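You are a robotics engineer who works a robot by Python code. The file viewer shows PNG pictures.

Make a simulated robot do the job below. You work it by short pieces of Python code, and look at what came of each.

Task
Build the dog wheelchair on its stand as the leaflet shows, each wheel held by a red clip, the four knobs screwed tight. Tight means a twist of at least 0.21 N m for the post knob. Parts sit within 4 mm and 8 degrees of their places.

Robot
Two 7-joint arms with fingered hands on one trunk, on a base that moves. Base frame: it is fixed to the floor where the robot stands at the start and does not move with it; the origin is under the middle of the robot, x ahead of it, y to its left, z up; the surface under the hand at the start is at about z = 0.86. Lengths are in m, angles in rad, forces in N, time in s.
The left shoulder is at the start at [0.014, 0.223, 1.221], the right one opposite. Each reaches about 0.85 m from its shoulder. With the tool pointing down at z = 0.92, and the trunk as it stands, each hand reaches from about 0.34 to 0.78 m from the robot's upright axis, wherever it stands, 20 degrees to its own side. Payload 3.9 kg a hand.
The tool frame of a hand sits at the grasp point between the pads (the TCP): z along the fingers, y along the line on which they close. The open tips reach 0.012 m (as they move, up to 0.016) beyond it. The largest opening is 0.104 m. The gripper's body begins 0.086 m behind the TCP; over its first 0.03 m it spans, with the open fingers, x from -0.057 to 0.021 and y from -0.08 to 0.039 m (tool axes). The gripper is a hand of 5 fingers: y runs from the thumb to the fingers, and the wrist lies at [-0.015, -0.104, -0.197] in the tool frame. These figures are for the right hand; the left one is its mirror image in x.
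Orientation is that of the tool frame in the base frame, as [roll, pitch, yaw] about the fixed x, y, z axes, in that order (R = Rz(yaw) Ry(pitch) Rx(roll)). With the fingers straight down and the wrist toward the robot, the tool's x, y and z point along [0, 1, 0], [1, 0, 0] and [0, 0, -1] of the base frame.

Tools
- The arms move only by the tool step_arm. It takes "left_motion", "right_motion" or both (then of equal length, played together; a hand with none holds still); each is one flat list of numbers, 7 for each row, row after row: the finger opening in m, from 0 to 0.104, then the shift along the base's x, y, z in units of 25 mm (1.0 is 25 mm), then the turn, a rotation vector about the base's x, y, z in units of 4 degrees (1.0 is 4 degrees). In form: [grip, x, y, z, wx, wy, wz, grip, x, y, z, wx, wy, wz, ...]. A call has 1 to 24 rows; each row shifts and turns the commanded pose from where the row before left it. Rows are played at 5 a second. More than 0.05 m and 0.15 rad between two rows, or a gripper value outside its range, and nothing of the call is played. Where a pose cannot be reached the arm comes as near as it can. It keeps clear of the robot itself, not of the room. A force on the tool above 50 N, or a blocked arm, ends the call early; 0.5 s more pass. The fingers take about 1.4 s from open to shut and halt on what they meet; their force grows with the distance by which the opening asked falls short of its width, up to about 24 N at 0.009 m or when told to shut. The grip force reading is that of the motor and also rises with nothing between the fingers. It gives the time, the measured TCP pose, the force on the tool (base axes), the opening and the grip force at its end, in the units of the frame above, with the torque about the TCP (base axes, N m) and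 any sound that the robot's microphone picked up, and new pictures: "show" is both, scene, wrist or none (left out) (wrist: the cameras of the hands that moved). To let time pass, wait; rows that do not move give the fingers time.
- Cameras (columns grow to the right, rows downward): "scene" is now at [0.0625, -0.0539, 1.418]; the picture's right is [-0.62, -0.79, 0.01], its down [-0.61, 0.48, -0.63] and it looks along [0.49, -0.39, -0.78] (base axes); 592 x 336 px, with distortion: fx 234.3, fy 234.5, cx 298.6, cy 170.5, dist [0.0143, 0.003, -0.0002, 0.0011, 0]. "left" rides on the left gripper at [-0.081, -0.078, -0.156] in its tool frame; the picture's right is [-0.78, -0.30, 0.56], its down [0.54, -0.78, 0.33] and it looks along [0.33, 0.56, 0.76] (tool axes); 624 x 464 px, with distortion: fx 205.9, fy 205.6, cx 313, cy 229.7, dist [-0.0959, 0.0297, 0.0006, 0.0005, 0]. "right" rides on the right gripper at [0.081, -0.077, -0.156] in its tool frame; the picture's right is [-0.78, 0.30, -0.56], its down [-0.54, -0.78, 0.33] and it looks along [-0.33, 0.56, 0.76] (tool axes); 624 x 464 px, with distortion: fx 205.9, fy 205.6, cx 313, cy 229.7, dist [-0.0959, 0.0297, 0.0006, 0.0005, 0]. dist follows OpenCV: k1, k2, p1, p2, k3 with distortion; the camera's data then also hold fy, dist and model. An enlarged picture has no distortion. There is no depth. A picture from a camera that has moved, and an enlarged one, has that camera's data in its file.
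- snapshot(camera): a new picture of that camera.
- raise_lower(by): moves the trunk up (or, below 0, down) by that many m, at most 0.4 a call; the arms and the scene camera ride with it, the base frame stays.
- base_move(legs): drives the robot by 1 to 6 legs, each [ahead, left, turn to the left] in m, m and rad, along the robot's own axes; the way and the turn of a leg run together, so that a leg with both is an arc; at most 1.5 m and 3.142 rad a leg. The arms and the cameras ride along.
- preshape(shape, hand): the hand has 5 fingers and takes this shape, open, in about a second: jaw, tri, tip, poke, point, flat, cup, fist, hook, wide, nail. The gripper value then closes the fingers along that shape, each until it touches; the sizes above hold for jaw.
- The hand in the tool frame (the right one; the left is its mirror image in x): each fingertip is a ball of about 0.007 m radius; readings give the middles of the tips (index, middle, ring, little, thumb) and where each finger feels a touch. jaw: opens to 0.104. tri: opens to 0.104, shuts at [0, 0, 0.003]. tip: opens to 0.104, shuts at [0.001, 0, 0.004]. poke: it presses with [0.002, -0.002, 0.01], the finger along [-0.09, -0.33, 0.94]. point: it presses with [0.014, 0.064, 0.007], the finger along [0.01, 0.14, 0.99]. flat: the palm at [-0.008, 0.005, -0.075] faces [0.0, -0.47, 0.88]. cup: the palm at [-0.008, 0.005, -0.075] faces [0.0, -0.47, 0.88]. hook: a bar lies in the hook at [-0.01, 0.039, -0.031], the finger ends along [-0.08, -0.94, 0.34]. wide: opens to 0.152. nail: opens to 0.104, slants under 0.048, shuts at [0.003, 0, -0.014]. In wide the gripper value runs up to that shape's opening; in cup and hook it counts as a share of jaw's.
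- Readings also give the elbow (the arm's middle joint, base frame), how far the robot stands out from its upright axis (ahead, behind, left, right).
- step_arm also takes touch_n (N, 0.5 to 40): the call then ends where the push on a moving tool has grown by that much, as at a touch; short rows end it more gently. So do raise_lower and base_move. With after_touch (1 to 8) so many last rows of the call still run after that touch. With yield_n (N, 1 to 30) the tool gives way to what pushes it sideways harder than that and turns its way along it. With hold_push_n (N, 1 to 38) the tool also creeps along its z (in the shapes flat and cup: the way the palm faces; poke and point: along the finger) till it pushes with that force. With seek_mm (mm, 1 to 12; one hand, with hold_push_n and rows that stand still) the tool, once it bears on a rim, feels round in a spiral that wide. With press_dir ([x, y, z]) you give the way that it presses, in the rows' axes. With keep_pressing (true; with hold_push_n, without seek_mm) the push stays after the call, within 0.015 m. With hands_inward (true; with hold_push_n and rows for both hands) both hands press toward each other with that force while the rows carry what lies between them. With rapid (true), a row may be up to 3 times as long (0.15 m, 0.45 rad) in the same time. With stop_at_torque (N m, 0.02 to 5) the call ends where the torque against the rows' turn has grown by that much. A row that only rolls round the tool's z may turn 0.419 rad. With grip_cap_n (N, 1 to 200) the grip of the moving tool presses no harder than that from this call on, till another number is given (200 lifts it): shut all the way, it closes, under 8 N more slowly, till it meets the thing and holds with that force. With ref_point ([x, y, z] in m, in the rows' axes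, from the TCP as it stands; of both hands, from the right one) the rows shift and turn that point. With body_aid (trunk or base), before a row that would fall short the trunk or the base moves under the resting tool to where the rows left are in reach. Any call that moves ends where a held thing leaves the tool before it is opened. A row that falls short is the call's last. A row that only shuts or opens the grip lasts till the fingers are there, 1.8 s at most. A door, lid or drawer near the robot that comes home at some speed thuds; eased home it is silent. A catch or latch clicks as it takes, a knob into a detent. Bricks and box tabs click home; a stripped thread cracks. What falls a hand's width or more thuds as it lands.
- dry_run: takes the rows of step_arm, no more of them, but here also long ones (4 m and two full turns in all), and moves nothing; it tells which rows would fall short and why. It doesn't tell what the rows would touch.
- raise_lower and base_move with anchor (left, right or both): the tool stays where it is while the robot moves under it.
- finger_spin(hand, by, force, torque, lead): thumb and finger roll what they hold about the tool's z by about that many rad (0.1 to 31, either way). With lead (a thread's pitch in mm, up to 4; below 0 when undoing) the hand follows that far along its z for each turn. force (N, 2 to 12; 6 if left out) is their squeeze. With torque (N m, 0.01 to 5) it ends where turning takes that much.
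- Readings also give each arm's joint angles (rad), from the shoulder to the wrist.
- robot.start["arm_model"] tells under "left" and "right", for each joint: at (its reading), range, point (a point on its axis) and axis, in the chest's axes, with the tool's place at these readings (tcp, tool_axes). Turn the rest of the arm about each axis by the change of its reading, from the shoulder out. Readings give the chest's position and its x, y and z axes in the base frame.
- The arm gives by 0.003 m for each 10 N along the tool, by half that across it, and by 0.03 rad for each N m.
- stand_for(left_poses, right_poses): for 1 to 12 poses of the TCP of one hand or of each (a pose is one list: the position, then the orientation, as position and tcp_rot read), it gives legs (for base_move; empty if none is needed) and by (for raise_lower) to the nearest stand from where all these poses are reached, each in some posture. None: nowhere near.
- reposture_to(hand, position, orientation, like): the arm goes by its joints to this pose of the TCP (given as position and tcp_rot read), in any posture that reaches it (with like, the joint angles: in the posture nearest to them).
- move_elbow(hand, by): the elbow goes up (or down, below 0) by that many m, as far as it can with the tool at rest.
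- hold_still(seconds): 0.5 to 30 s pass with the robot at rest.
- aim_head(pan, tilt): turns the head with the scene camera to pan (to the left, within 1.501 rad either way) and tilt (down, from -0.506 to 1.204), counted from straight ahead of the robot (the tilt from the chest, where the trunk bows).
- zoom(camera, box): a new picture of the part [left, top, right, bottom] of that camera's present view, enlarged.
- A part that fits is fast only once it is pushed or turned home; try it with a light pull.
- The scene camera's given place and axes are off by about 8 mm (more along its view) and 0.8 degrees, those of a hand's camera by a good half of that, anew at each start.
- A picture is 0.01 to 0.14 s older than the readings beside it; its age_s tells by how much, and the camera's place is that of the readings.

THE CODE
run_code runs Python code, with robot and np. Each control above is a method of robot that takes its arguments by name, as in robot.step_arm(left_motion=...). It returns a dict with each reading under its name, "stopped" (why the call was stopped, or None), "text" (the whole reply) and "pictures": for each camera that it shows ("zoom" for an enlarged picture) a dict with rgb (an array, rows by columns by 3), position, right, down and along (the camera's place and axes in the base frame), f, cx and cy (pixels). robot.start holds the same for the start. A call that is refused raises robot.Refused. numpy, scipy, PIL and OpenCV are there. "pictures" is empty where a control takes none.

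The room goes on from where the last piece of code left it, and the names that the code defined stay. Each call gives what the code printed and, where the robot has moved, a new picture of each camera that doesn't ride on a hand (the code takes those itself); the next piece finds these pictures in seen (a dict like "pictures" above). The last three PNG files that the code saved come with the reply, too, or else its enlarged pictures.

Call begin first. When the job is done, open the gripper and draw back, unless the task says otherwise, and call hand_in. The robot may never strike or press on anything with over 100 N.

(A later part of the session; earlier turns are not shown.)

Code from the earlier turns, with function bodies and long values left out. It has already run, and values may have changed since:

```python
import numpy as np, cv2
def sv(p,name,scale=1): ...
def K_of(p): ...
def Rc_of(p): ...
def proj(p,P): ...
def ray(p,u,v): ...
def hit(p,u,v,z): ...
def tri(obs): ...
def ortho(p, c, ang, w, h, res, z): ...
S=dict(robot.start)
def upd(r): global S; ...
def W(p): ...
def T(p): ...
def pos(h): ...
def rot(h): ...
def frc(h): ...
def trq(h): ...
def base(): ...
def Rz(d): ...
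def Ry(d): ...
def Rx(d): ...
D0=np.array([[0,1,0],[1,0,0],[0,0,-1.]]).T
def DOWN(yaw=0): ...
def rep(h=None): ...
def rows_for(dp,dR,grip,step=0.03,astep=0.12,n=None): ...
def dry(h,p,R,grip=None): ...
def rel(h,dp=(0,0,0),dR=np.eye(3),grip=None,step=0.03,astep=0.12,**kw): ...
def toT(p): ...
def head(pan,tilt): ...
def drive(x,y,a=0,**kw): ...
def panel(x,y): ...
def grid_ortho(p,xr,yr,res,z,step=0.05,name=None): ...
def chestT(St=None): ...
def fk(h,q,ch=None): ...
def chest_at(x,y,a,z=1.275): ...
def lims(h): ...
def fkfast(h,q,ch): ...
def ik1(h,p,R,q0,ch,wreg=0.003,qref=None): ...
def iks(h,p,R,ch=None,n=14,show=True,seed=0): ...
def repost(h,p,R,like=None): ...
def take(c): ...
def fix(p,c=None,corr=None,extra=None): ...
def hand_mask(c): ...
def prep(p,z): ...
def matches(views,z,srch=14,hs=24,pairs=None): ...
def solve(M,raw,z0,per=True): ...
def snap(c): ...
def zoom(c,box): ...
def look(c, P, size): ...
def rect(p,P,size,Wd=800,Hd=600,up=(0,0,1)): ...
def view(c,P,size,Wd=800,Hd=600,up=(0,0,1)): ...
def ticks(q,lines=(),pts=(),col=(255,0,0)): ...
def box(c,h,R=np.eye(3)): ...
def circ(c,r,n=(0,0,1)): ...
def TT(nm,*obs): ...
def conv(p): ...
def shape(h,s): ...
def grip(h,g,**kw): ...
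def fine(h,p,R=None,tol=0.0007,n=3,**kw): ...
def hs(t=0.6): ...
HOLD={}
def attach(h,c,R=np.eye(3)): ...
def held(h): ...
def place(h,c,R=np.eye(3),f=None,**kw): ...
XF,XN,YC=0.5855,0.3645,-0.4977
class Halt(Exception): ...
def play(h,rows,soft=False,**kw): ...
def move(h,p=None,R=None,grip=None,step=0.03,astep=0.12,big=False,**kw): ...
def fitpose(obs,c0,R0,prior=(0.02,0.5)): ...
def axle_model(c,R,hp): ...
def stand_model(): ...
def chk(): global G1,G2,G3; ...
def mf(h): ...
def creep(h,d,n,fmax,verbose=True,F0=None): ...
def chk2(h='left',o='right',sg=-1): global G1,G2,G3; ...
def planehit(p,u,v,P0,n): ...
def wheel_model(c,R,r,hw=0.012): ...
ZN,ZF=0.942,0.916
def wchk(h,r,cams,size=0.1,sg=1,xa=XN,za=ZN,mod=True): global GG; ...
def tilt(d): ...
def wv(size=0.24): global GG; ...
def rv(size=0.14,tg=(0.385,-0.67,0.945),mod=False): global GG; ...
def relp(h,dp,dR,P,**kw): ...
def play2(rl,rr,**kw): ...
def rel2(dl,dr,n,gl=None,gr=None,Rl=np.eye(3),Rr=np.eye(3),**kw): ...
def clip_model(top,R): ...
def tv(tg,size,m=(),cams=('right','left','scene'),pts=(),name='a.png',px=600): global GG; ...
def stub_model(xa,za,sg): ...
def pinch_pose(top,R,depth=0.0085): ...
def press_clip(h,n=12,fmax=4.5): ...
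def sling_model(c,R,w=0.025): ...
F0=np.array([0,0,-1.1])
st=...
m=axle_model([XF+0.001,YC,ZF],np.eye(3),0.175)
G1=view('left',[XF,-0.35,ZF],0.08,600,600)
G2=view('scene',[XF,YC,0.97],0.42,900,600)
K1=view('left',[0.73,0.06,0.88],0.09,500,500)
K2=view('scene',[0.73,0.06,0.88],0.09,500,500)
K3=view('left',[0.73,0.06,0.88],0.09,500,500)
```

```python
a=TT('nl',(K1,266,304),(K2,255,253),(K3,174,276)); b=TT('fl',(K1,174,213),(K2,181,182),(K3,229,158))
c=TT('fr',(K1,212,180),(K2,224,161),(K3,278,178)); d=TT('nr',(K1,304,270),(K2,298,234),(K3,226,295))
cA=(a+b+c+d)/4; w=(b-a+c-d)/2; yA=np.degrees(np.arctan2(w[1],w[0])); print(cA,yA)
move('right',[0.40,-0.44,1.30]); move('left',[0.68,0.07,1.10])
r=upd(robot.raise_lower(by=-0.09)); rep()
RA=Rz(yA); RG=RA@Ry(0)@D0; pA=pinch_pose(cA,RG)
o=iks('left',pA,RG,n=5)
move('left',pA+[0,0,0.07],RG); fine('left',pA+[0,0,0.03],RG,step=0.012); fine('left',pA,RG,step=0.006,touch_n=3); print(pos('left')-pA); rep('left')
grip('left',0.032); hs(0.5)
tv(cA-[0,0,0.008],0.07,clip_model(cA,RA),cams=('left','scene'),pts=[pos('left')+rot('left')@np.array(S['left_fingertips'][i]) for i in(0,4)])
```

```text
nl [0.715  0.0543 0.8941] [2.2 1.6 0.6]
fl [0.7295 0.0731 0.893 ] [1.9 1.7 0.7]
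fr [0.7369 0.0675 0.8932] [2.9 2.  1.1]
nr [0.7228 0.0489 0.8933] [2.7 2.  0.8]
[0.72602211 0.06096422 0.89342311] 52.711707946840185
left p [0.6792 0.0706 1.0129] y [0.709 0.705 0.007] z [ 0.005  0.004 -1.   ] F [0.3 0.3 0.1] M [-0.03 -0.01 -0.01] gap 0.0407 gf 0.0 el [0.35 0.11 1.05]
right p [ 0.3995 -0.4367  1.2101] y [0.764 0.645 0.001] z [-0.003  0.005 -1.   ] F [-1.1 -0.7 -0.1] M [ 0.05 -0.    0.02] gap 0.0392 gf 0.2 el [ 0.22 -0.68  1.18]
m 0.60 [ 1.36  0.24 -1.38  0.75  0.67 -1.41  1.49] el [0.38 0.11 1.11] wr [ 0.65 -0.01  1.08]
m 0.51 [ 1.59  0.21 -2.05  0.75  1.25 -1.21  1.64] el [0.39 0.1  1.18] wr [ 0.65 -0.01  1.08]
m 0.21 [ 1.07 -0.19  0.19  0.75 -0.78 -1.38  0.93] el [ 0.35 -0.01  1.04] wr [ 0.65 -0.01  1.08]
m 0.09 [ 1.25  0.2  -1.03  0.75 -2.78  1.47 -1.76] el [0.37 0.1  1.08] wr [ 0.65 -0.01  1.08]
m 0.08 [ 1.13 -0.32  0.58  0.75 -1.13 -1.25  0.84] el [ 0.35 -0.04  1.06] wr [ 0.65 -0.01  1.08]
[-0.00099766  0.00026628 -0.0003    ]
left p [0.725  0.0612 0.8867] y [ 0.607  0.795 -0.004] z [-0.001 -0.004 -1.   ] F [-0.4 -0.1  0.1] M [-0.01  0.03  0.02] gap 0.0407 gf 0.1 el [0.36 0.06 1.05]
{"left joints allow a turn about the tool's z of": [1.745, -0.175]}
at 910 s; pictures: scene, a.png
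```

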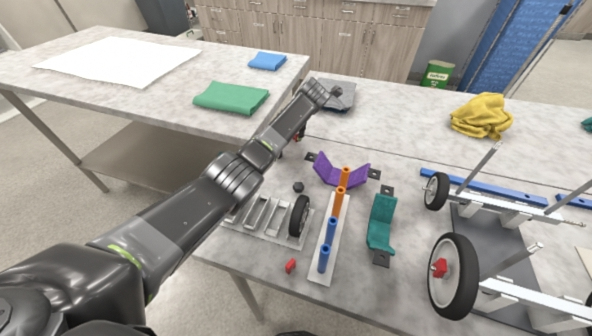

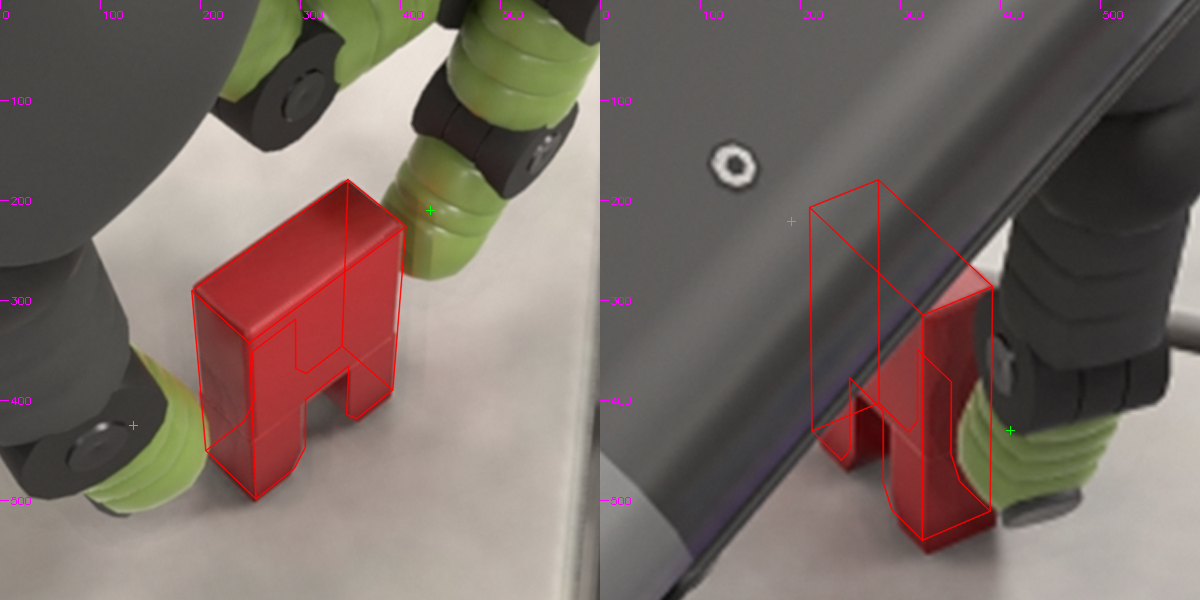

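```python
grip('left',0.010); hs(0.6); rep('left'); attach('left',[cA[0],cA[1],0.8925],RA)
rel('left',[0,0,0.08],step=0.012)
r=upd(robot.raise_lower(by=0.085))
move('left',[0.50,0.18,1.18],DOWN(0)); rep()
r=drive(-0.06,0.0,0); rep()
move('right',[0.38,-0.12,1.15],DOWN(80)); move('right',[0.41,-0.059,1.05],DOWN(90)); fine('right',[0.41,-0.0585,0.99],DOWN(90),step=0.012); rep('right'); print(S['right_joint angles'])
head(-0.1,0.95)
tv([0.41,-0.059,0.93],0.15,wheel_model([0.41,-0.0585,0.913],np.eye(3),0.05),cams=('right','scene'))
```

```text
left p [0.725  0.0611 0.8865] y [ 0.607  0.795 -0.002] z [-0.    -0.002 -1.   ] F [ 0.5  0.4 -0.7] M [-0.01 -0.03  0.  ] gap 0.0215 gf 24.0 el [0.36 0.06 1.05]
{'left_mean force': [-0.3, -0.14, -0.04], 'left_touch': [[-0.0016, 0.013, 0.003], None, None, None, [-0.0001, -0.0112, 0.002]], 'right_mean force': [0.16, 0.12, 0.21]}
left p [0.4997 0.1789 1.1781] y [ 1.    -0.007 -0.001] z [-0.001  0.001 -1.   ] F [ 0.2 -0.6 -0.7] M [0.05 0.02 0.02] gap 0.0215 gf 23.6 el [0.25 0.27 1.12]
right p [ 0.4006 -0.4365  1.294 ] y [0.765 0.644 0.001] z [-0.002  0.003 -1.   ] F [-1.1 -0.7  0.8] M [0.03 0.   0.05] gap 0.0392 gf 0.0 el [ 0.23 -0.67  1.26]
{'left_touch': [[-0.0024, 0.0131, 0.0031], None, None, None, [-0.0025, -0.0107, 0.0018]], "left joints allow a turn about the tool's z of": [3.142, -2.618]}
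base [-0.056 -0.008  0.011] None
left p [0.4    0.3447 1.18  ] y [ 1.    -0.002  0.001] z [ 0.001 -0.001 -1.   ] F [ 0.4  0.1 -0.1] M [-0.01  0.02 -0.02] gap 0.0215 gf 24.1 el [0.15 0.43 1.12]
right p [ 0.2999 -0.2712  1.2958] y [0.765 0.644 0.001] z [-0.001  0.002 -1.   ] F [-0.9  0.5  0.3] M [-0.01  0.04  0.02] gap 0.0392 gf 0.0 el [ 0.13 -0.51  1.26]
{'left_touch': [[-0.0021, 0.0126, 0.0029], None, None, None, [-0.0029, -0.011, 0.0019]]}
right p [ 0.4091 -0.0581  0.9898] y [-0.002  1.    -0.003] z [-0.002 -0.003 -1.   ] F [0.1 1.3 0.1] M [-0.04 -0.01  0.01] gap 0.0392 gf 0.1 el [ 0.21 -0.36  1.12]
{'left_touch': [[-0.0016, 0.013, 0.0032], None, None, None, [-0.0028, -0.0115, 0.0022]], "right joints allow a turn about the tool's z of": [2.094, -2.269]}
[0.953, 0.464, -0.902, 1.545, 1.424, -1.384, -0.74]
at 928 s; pictures: scene, a.png
```

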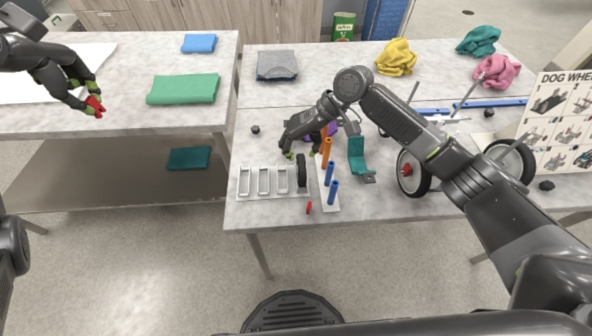

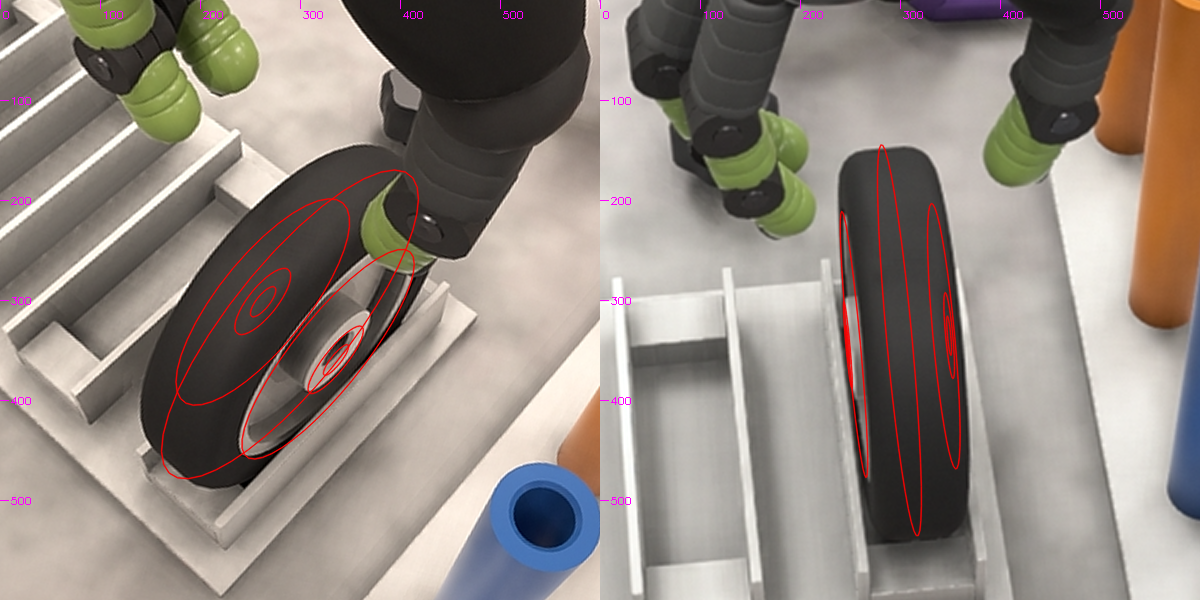

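```python
move('right',[0.41,-0.0585,0.9535],DOWN(90),step=0.005,touch_n=3); rep('right')
grip('right',0.010); hs(0.8); rep('right')
attach('right',[0.41,-0.0585,0.913])
rel('right',[0,0,0.05],step=0.006); place('right',[0.40,-0.05,1.10],step=0.02); hs(0.8); rep('right')
move('left',[0.42,0.22,1.16],DOWN(-70))
c,R=held('right'); tv(c,0.13,wheel_model(c,R,0.05),cams=('right','scene','left'))
```

```text
right p [ 0.4097 -0.0597  0.9548] y [-0.002  1.    -0.003] z [-0.002 -0.003 -1.   ] F [-0.3  0.3  0.4] M [ 0.04 -0.02  0.03] gap 0.0392 gf 0.1 el [ 0.2  -0.36  1.1 ]
{'left_touch': [[-0.002, 0.0129, 0.0026], None, None, None, [-0.0027, -0.0113, 0.0019]], "right joints allow a turn about the tool's z of": [2.094, -2.269]}
right p [ 0.4101 -0.0595  0.9546] y [-0.002  1.    -0.003] z [-0.002 -0.003 -1.   ] F [-0.4 -0.1  0.5] M [ 0.    0.02 -0.01] gap 0.0189 gf 23.1 el [ 0.2  -0.36  1.1 ]
{'left_mean force': [-0.16, 0.18, 0.18], 'left_touch': [[-0.0022, 0.0135, 0.0025], None, None, None, [-0.0033, -0.0109, 0.0025]], 'right_mean force': [0.01, 0.42, 0.08], 'right_touch': [[0.0082, 0.0134, 0.004], [-0.0095, 0.0129, 0.0031], None, None, [-0.0002, -0.0103, 0.0021]]}
right p [ 0.4026 -0.0493  1.1421] y [-0.002  1.    -0.003] z [-0.002 -0.003 -1.   ] F [ 0.8  0.6 -0.4] M [-0.03 -0.02 -0.01] gap 0.0176 gf 23.0 el [ 0.25 -0.35  1.18]
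{'left_mean force': [-0.41, -0.19, -0.04], 'left_touch': [[-0.0018, 0.0121, 0.0031], None, None, None, [-0.0002, -0.0101, 0.0022]], 'right_mean force': [0.39, -0.09, -0.83], 'right_touch': [[0.0079, 0.0116, 0.004], [-0.0091, 0.0134, 0.0042], None, None, [-0.0008, -0.012, 0.0036]]}
at 941 s; pictures: scene, a.png
```

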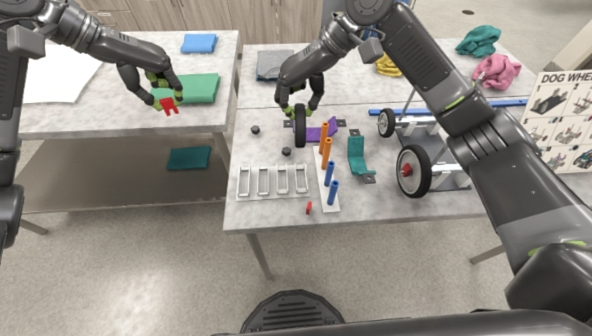

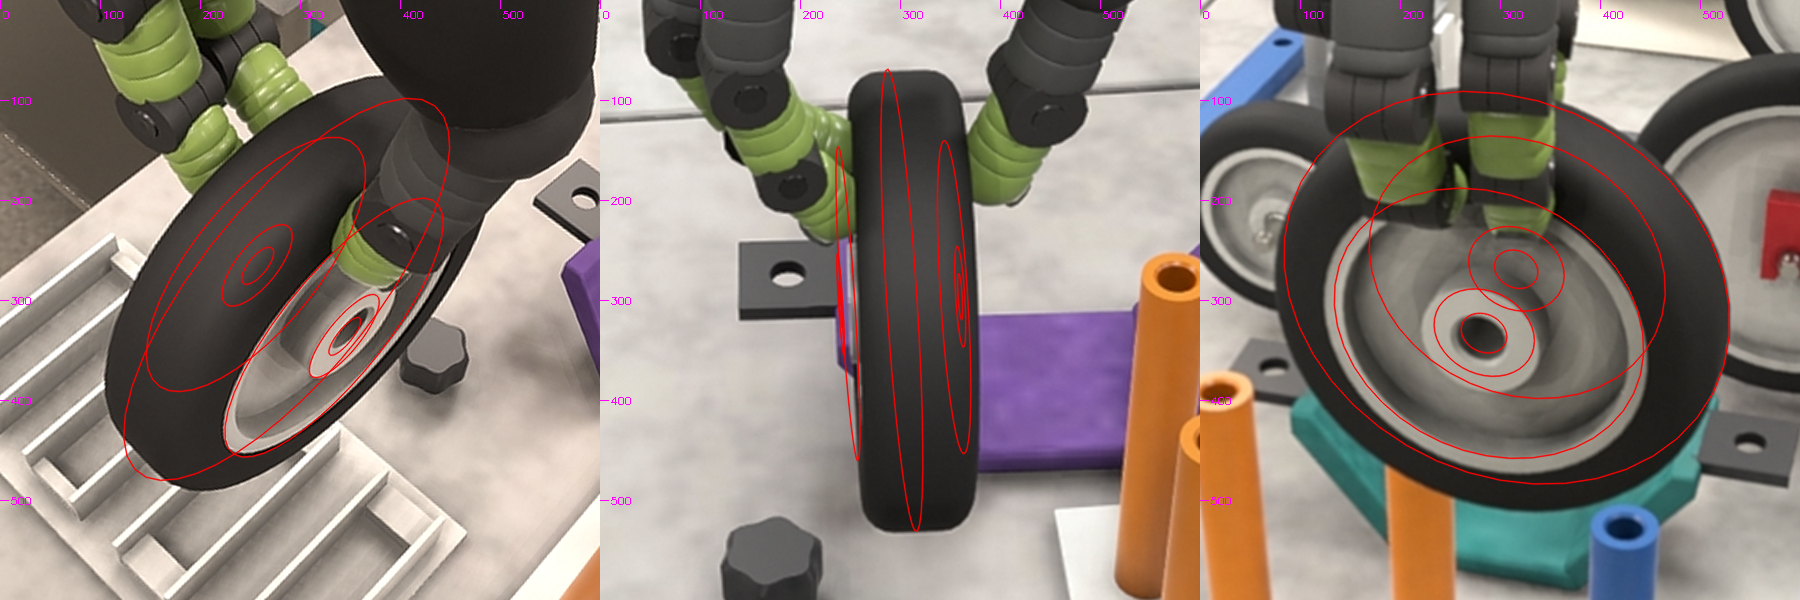

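```python
p=snap('scene'); sv(p,'a.png',2)
q=view('scene',[0.48,-0.4,0.92],0.75,1200,800); sv(q,'b.png')
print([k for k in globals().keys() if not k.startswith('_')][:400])
```

```text
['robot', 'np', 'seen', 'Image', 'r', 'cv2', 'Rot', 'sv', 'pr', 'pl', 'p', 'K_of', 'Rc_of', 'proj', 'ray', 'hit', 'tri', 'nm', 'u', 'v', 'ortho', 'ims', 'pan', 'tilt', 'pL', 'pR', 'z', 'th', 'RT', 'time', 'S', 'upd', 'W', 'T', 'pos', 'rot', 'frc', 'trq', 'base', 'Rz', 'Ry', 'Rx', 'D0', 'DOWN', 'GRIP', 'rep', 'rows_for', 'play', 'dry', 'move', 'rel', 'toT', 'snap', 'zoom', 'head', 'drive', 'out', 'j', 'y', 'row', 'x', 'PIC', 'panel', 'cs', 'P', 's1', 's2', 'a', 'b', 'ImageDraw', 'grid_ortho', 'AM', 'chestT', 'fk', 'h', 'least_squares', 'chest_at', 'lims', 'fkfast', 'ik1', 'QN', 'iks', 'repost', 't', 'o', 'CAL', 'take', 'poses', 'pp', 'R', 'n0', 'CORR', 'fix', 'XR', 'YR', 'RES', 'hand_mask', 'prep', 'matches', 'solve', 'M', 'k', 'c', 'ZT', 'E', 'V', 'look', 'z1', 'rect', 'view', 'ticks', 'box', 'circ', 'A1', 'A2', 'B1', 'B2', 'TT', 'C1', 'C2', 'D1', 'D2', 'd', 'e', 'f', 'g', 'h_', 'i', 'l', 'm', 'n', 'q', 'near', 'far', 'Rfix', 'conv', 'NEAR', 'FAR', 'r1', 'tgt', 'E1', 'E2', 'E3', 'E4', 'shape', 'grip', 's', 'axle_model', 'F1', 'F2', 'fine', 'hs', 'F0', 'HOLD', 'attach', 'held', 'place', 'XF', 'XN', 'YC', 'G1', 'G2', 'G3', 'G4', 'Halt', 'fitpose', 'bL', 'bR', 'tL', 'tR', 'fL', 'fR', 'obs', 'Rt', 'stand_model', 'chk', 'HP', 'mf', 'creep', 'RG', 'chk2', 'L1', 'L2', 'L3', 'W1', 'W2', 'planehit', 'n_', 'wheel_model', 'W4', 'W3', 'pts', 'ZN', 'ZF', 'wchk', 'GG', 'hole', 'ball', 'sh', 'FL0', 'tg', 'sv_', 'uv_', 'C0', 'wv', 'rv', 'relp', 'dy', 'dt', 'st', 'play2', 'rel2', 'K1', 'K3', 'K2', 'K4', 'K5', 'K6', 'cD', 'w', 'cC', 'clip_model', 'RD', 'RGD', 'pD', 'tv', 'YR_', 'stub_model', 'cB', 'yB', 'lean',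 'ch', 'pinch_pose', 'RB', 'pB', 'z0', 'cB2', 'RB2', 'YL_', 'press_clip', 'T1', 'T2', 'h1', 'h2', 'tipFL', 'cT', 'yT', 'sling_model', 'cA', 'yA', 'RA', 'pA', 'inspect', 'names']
at 941 s; pictures: a.png, b.png
```

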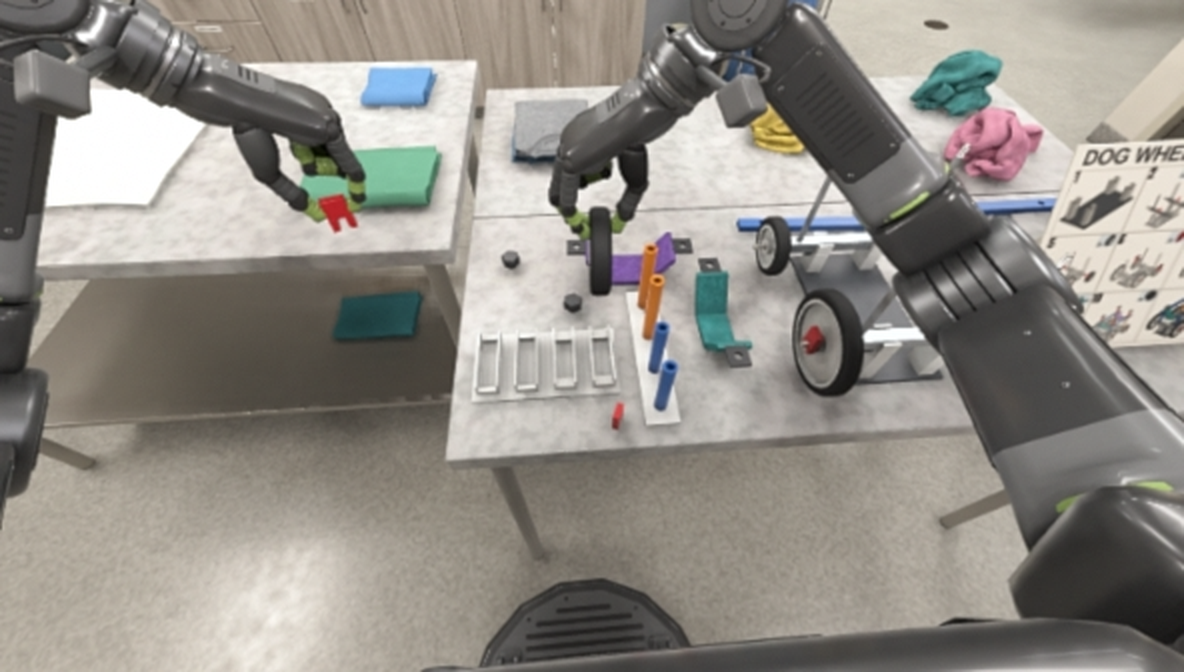

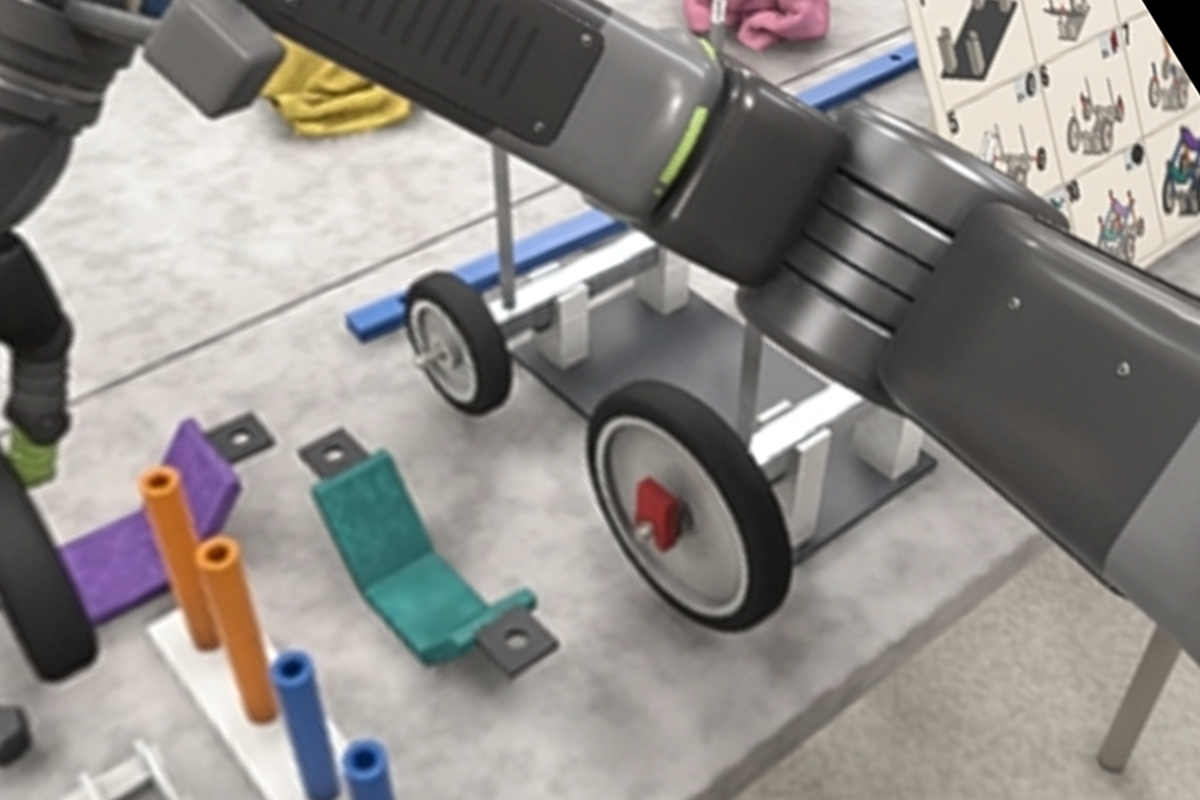

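```python
print(held('right')[0],held('left')[0])
rel2([-0.06,0,0.07],[-0.05,-0.02,0.10],6)
rep(); print(S['right_joint angles'],S['left_joint angles'],S['stands out'])
print(held('right')[0],held('left')[0])
drive(-0.1,-0.3,0)
p=head(-0.9,0.8); sv(p,'a.png',2)
```

```text
[ 0.4010294  -0.04975196  1.0992    ] [0.42020677 0.21812832 1.16999887]
left p [0.3601 0.219  1.2322] y [ 0.339 -0.941 -0.001] z [-0.     0.001 -1.   ] F [ 0.1 -0.1 -0.5] M [-0.02  0.    0.03] gap 0.0215 gf 24.3 el [0.17 0.45 1.21]
right p [ 0.3516 -0.0708  1.2406] y [-0.002  1.    -0.003] z [ 0.    -0.003 -1.   ] F [-0.   0.1 -0.6] M [-0.01 -0.01  0.03] gap 0.0182 gf 21.8 el [ 0.25 -0.36  1.23]
{'left_touch': [[-0.0022, 0.0137, 0.0035], None, None, None, [-0.0032, -0.0114, 0.0022]], 'right_touch': [[0.0091, 0.0122, 0.0042], [-0.0099, 0.0121, 0.0031], None, None, [-0.0001, -0.012, 0.0026]], "left joints allow a turn about the tool's z of": [2.443, -3.665], "right joints allow a turn about the tool's z of": [3.84, -2.269]}
[1.368, 0.464, -0.717, 1.712, 1.719, -1.742, -0.323] [1.21, 0.834, -0.508, 1.789, 1.724, -1.778, -0.318] [0.483, 0.3, 0.54, 0.435]
[ 0.3516158  -0.06980837  1.19899993] [0.35936705 0.218221   1.2381996 ]
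base [-0.101 -0.306  0.   ] None
at 947 s; pictures: scene, a.png
```

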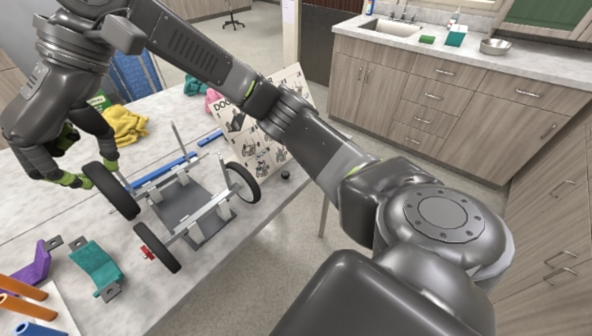

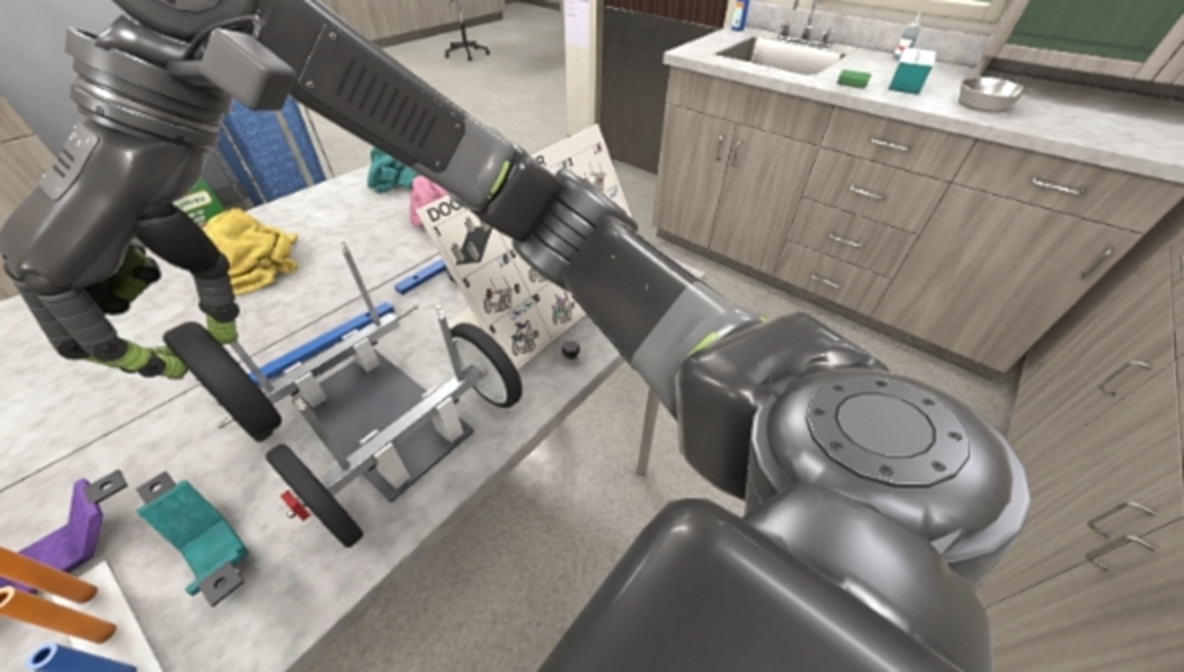

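```python
p=head(-0.45,0.85)
tv([XF,YC-0.14,ZF],0.12,stub_model(XF,ZF,-1),cams=('right','left','scene'))
rep()
```

```text
left p [ 0.3166 -0.0815  1.2309] y [ 0.33  -0.944  0.001] z [-0.002 -0.001 -1.   ] F [ 0.9  0.7 -0.7] M [ 0.01  0.   -0.01] gap 0.0216 gf 23.5 el [0.13 0.15 1.21]
right p [ 0.3044 -0.3702  1.2416] y [0.01  1.    0.001] z [-0.002  0.001 -1.   ] F [ 0.4 -0.  -0.9] M [-0.01  0.02 -0.01] gap 0.0177 gf 19.8 el [ 0.2  -0.66  1.23]
{'left_touch': [[-0.0017, 0.0136, 0.0026], None, None, None, [-0.0031, -0.0117, 0.0025]], 'right_touch': [[0.0086, 0.0119, 0.0044], [-0.0089, 0.0117, 0.0035], None, None, [0.0005, -0.0118, 0.0031]]}
at 948 s; pictures: scene, a.png
```

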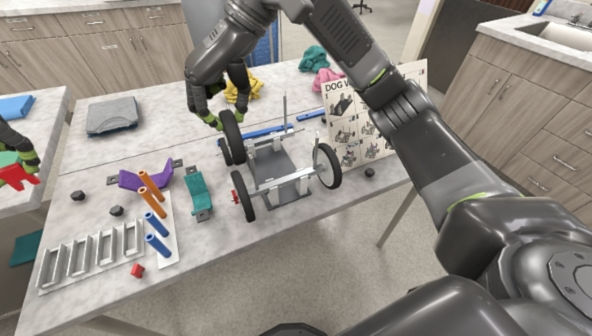

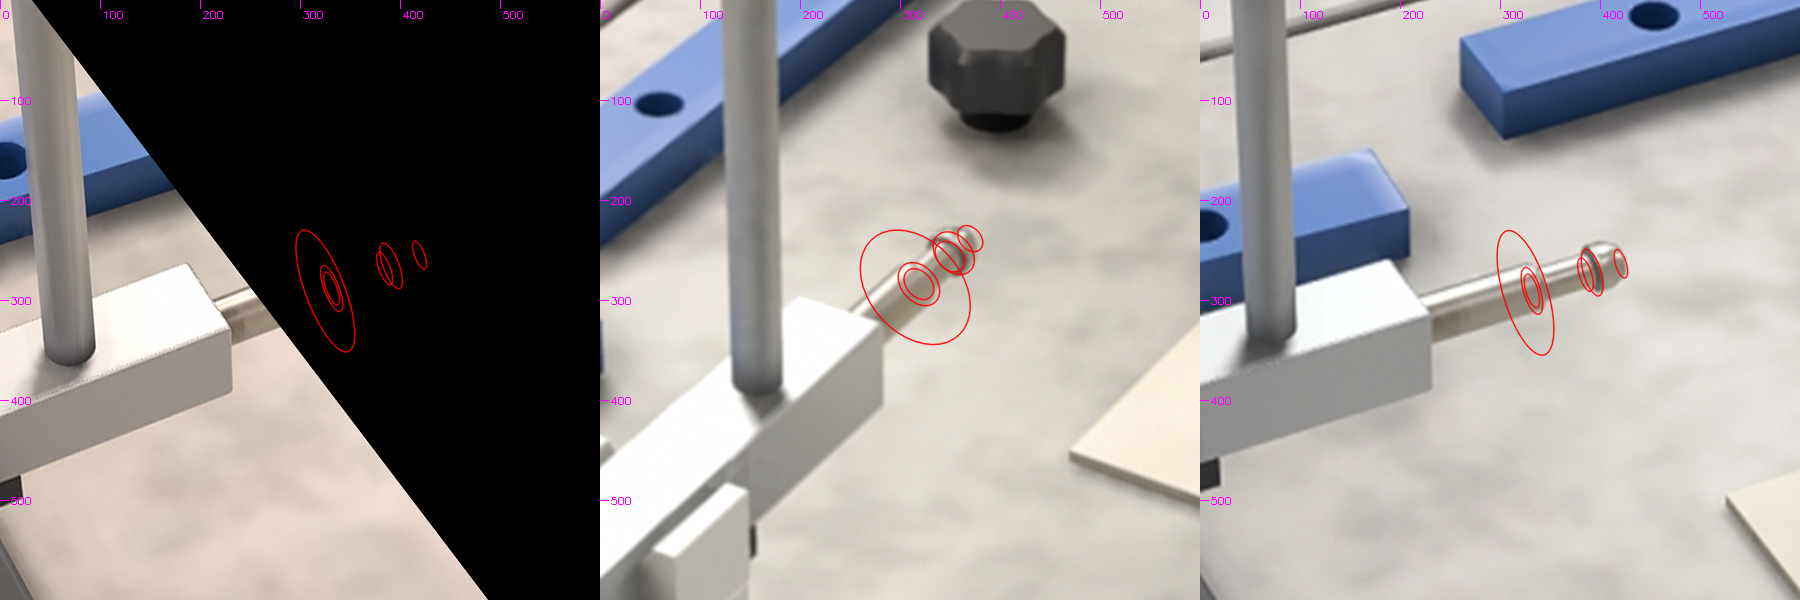

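```python
print(S['stands out'])
drive(-0.1,-1.0,0); rep()
drive(-0.1,-1.62,0); rep()
p=head(0.3,0.8); sv(p,'a.png',2)
```

```text
[0.484, 0.3, 0.54, 0.435]
base [-0.109 -0.989 -0.02 ] None
left p [ 0.3121 -0.7701  1.2307] y [ 0.319 -0.948 -0.001] z [-0.003 -0.    -1.   ] F [-1.2 -0.5 -0.2] M [ 0.02 -0.05  0.01] gap 0.0216 gf 23.9 el [ 0.13 -0.53  1.21]
right p [ 0.2971 -1.0598  1.2416] y [ 0.022  1.    -0.001] z [-0.    -0.001 -1.   ] F [-0.4  0.4 -1.2] M [-0.03 -0.04 -0.01] gap 0.0179 gf 20.3 el [ 0.19 -1.35  1.23]
{'left_touch': [[-0.0014, 0.0136, 0.0036], None, None, None, [-0.0029, -0.0115, 0.0019]], 'right_touch': [[0.0097, 0.0124, 0.0034], [-0.0083, 0.0116, 0.0047], None, None, [0.0003, -0.0118, 0.0034]]}
base [-0.096 -1.625  0.007] None
left p [ 0.3182 -1.399   1.2299] y [ 0.341 -0.94  -0.001] z [-0.001  0.    -1.   ] F [-0.4  0.2  0.3] M [-0.01 -0.07  0.02] gap 0.0204 gf 23.4 el [ 0.13 -1.16  1.21]
right p [ 0.3105 -1.6879  1.2414] y [-0.003  1.    -0.002] z [-0.002 -0.002 -1.   ] F [-0.2  0.2 -1.2] M [ 0.02  0.02 -0.01] gap 0.0179 gf 21.1 el [ 0.21 -1.98  1.23]
{'left_touch': [[-0.0002, 0.013, 0.0035], None, None, None, [0.0005, -0.0104, 0.0028]], 'right_touch': [[0.0087, 0.0108, 0.0033], [-0.0084, 0.0115, 0.0037], None, None, [0.0, -0.012, 0.0028]]}
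at 957 s; pictures: scene, a.png
```

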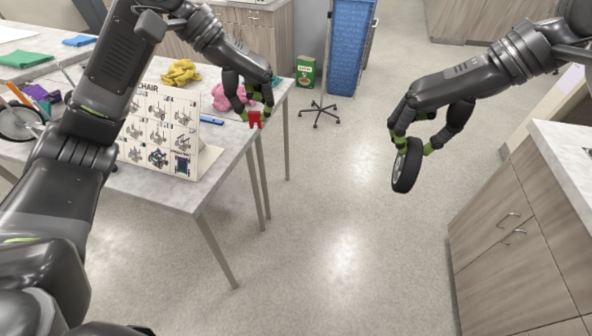

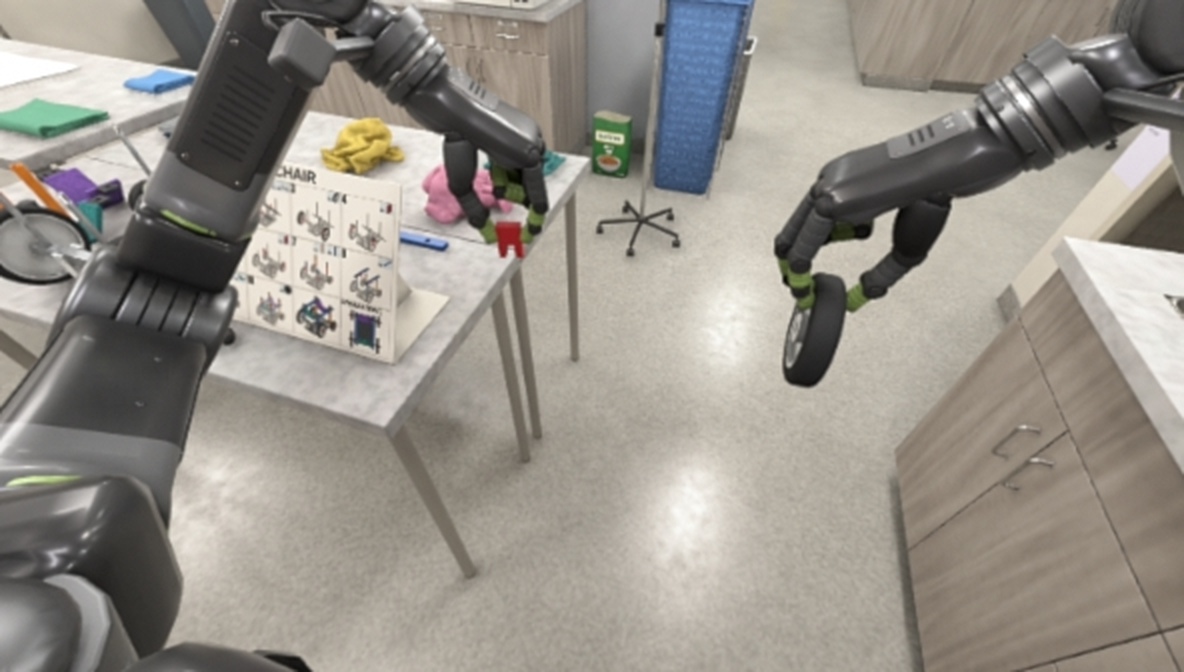

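```python
drive(0.60,-1.62,90); rep()
drive(0.51,-1.50,90)
p=head(0.0,0.8); sv(p,'a.png',2); rep(); print(S['stands out'])
```

```text
base [ 0.608 -1.622  1.603] None
left p [ 0.3742 -1.2107  1.2315] y [0.933 0.361 0.001] z [ 0.001 -0.002 -1.   ] F [-0.1 -0.3  0.1] M [-0.   -0.02 -0.02] gap 0.0202 gf 23.8 el [ 0.14 -1.41  1.21]
right p [ 0.6646 -1.2141  1.2413] y [-1.    -0.025  0.002] z [-0.002 -0.001 -1.   ] F [-0.1 -0.6 -1.5] M [-0.   -0.02  0.02] gap 0.0182 gf 21.1 el [ 0.96 -1.31  1.23]
{'left_touch': [[0.0001, 0.013, 0.0034], None, None, None, [-0.0022, -0.0113, 0.0015]], 'right_touch': [[0.0081, 0.0117, 0.0046], [-0.0093, 0.0119, 0.004], None, None, [0.0007, -0.0112, 0.0036]]}
base [ 0.512 -1.497  1.574] None
left p [ 0.2875 -1.0827  1.2306] y [0.942 0.337 0.001] z [ 0.001 -0.002 -1.   ] F [1.3 0.6 0.7] M [ 0.03 -0.02 -0.01] gap 0.0202 gf 23.8 el [ 0.06 -1.27  1.21]
right p [ 0.5777 -1.0923  1.2394] y [-1.     0.002  0.001] z [-0.001 -0.001 -1.   ] F [ 0.3 -0.8 -1.4] M [0.04 0.01 0.03] gap 0.0182 gf 21.1 el [ 0.87 -1.19  1.23]
{'left_touch': [[0.0001, 0.0131, 0.0034], None, None, None, [-0.0008, -0.0115, 0.0023]], 'right_touch': [[0.008, 0.0115, 0.0033], [-0.0084, 0.0118, 0.0025], None, None, [-0.0002, -0.0119, 0.0034]]}
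[0.484, 0.3, 0.54, 0.435]
at 969 s; pictures: scene, a.png
```

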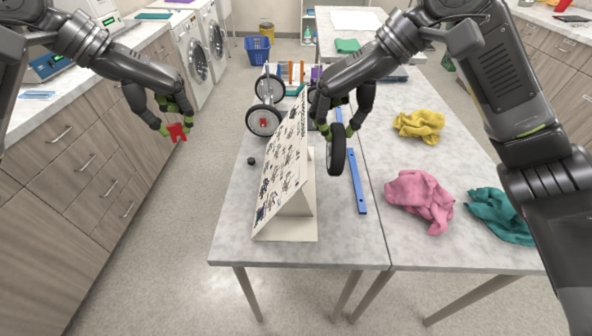

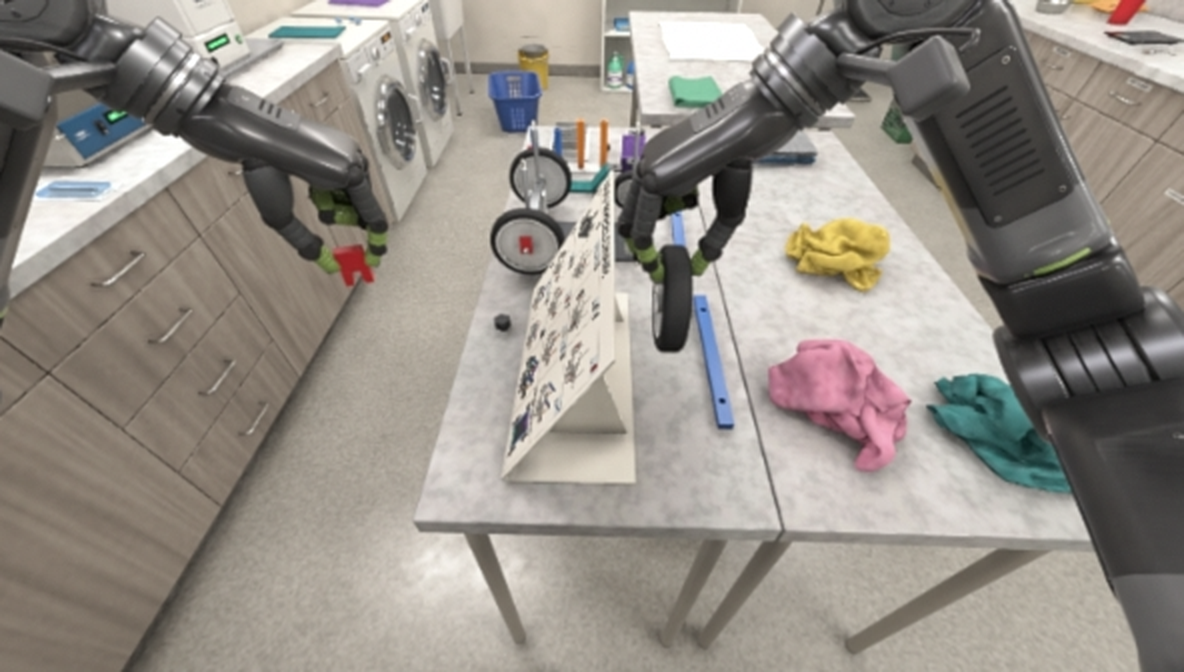

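```python
RW=Ry(30)@DOWN(90)
print(HOLD['right'][0].round(4), HOLD['right'][1].round(3))
for yb,zc in[(-1.40,1.275),(-1.40,1.18),(-1.37,1.2)]:
    print(yb,zc)
    pw=np.array([XF,YC-0.13,ZF])-RW@HOLD['right'][0]
    iks('right',pw,RW,ch=chest_at(0.51,yb,90,zc),n=8)
move('right',[0.68,-1.0,1.22],DOWN(135),astep=0.08)
move('right',[0.70,-0.97,1.15],DOWN(90),astep=0.08)
rep('right'); print(S['right_joint angles'])
p=snap('scene'); sv(p,'a.png',2)
```

```text
[-0.      0.0011  0.0416] [[-1.    -0.002  0.002]
 [-0.002  1.    -0.003]
 [-0.002 -0.003 -1.   ]]
-1.4 1.275
none
-1.4 1.18
none
-1.37 1.2
m 0.21 [ 1.4   0.09 -1.24  0.25  1.68 -0.78  0.11] el [ 0.74 -1.03  1.15] wr [ 0.72 -0.73  1.12]
m 0.21 [ 1.38 -0.12  1.06  0.25 -0.45 -0.91 -0.15] el [ 0.71 -1.03  1.15] wr [ 0.72 -0.73  1.12]
m 0.00 [ 1.38  0.1  -1.14  0.29 -1.58  0.79 -3.  ] el [ 0.75 -1.03  1.15] wr [ 0.72 -0.73  1.12]
m 0.00 [ 1.36  0.1  -1.04  0.29 -1.68  0.8  -3.  ] el [ 0.75 -1.03  1.14] wr [ 0.72 -0.73  1.12]
m 0.00 [ 1.37  0.1  -1.13  0.29 -1.59  0.79 -3.  ] el [ 0.75 -1.03  1.15] wr [ 0.72 -0.73  1.12]
m 0.00 [ 1.36  0.09 -0.99  0.29 -1.73  0.81 -3.  ] el [ 0.75 -1.03  1.14] wr [ 0.72 -0.73  1.12]
m 0.00 [ 1.34  0.09 -0.87  0.3  -1.84  0.83 -3.  ] el [ 0.74 -1.04  1.14] wr [ 0.72 -0.73  1.12]
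right p [ 0.6977 -0.9683  1.1494] y [-0.001  1.    -0.003] z [-0.006 -0.003 -1.   ] F [-0.2  0.5 -1.3] M [ 0.01 -0.01  0.  ] gap 0.0185 gf 23.0 el [ 0.93 -1.23  1.2 ]
{'left_touch': [[0.0, 0.0129, 0.0028], None, None, None, [-0.0004, -0.011, 0.0015]], 'right_touch': [[0.0087, 0.0117, 0.0047], [-0.0089, 0.0126, 0.0026], None, None, [-0.0006, -0.0122, 0.0038]], "right joints allow a turn about the tool's z of": [2.443, -2.443]}
[1.223, 0.665, -0.86, 1.813, 0.862, -1.689, 0.827]
at 974 s; pictures: scene, a.png
```

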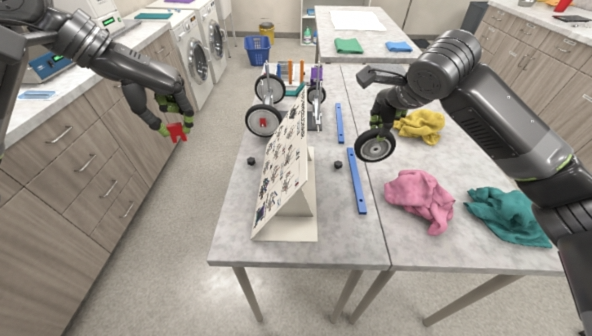

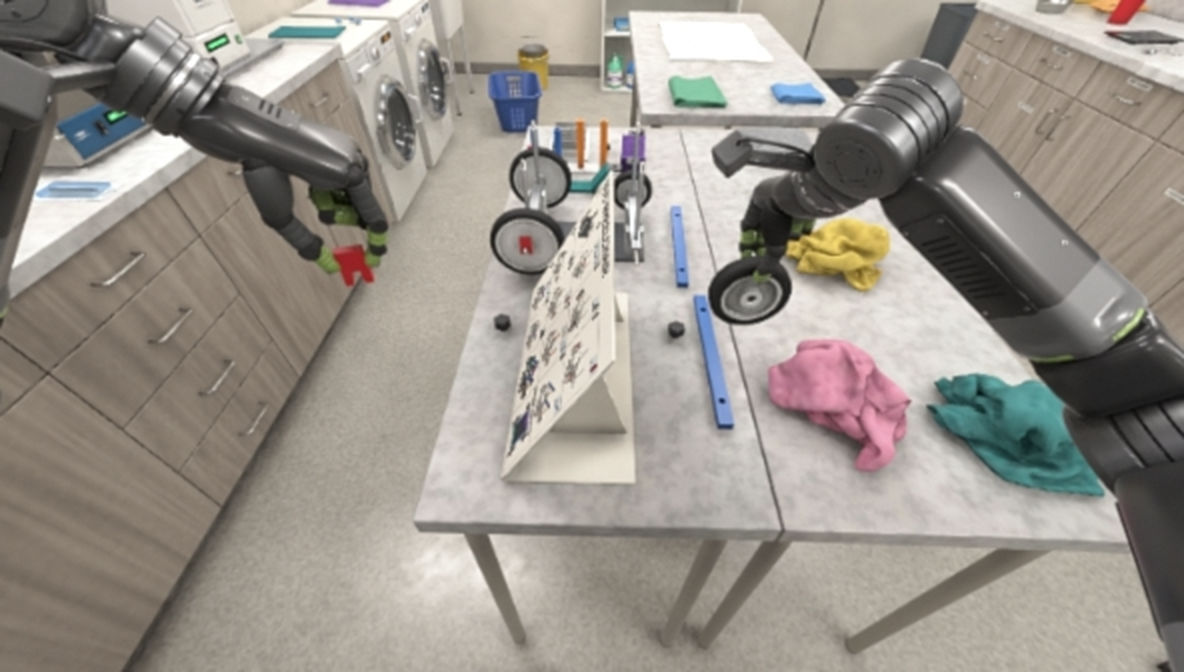

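```python
p=head(0.0,1.2); sv(p,'a.png',2)
grid_ortho(p,(0.0,1.0),(-1.7,-0.7),0.001,0.0,0.1,'b.png')
grid_ortho(p,(0.0,1.0),(-1.7,-0.7),0.001,0.25,0.1,'c.png')
for xb,yb,a,zc in[(0.51,-1.40,110,1.2),(0.55,-1.41,115,1.2),(0.58,-1.42,120,1.2),(0.51,-1.36,100,1.2)]:
    print(xb,yb,a,zc)
    iks('right',pw,RW,ch=chest_at(xb,yb,a,zc),n=3)
```

```text
0.51 -1.4 110 1.2
m 0.86 [ 1.43  0.78 -1.62  0.89  1.75 -0.6   0.55] el [ 0.83 -1.01  1.17] wr [ 0.72 -0.73  1.12]
m 0.34 [ 1.32 -0.06  1.36  0.89 -0.52 -1.19 -0.42] el [ 0.6  -1.01  1.12] wr [ 0.72 -0.73  1.12]
m 0.17 [ 0.96  0.45 -0.14  0.89 -2.42  1.12 -2.83] el [ 0.76 -1.03  1.05] wr [ 0.72 -0.73  1.12]
0.55 -1.41 115 1.2
m 0.88 [ 1.47  0.84 -1.69  0.95  1.69 -0.56  0.69] el [ 0.85 -1.    1.17] wr [ 0.72 -0.73  1.12]
m 0.33 [ 1.36 -0.07  1.47  0.95 -0.61 -1.15 -0.45] el [ 0.61 -1.01  1.14] wr [ 0.72 -0.73  1.12]
m 0.26 [ 0.92  0.5  -0.14  0.95 -2.44  1.11 -2.74] el [ 0.78 -1.02  1.04] wr [ 0.72 -0.73  1.12]
0.58 -1.42 120 1.2
m 0.84 [ 1.48  0.9  -1.73  0.99  1.63 -0.55  0.8 ] el [ 0.87 -0.99  1.18] wr [ 0.72 -0.73  1.12]
m 0.36 [ 1.38 -0.04  1.53  0.99 -0.65 -1.13 -0.45] el [ 0.61 -1.02  1.14] wr [ 0.72 -0.73  1.12]
m 0.33 [ 0.88  0.55 -0.12  0.99 -2.46  1.11 -2.68] el [ 0.8  -1.02  1.04] wr [ 0.72 -0.73  1.12]
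0.51 -1.36 100 1.2
m 0.88 [ 1.47  0.6  -1.69  0.92  1.73 -0.58  0.61] el [ 0.84 -1.    1.17] wr [ 0.72 -0.73  1.12]
m 0.20 [ 0.99  0.29 -0.25  0.92 -2.44  1.12 -2.8 ] el [ 0.77 -1.02  1.04] wr [ 0.72 -0.73  1.12]
m 0.13 [ 1.32 -0.27  1.34  0.92 -0.55 -1.18 -0.43] el [ 0.6  -1.01  1.13] wr [ 0.72 -0.73  1.12]
at 976 s; pictures: scene, a.png, b.png, c.png
```

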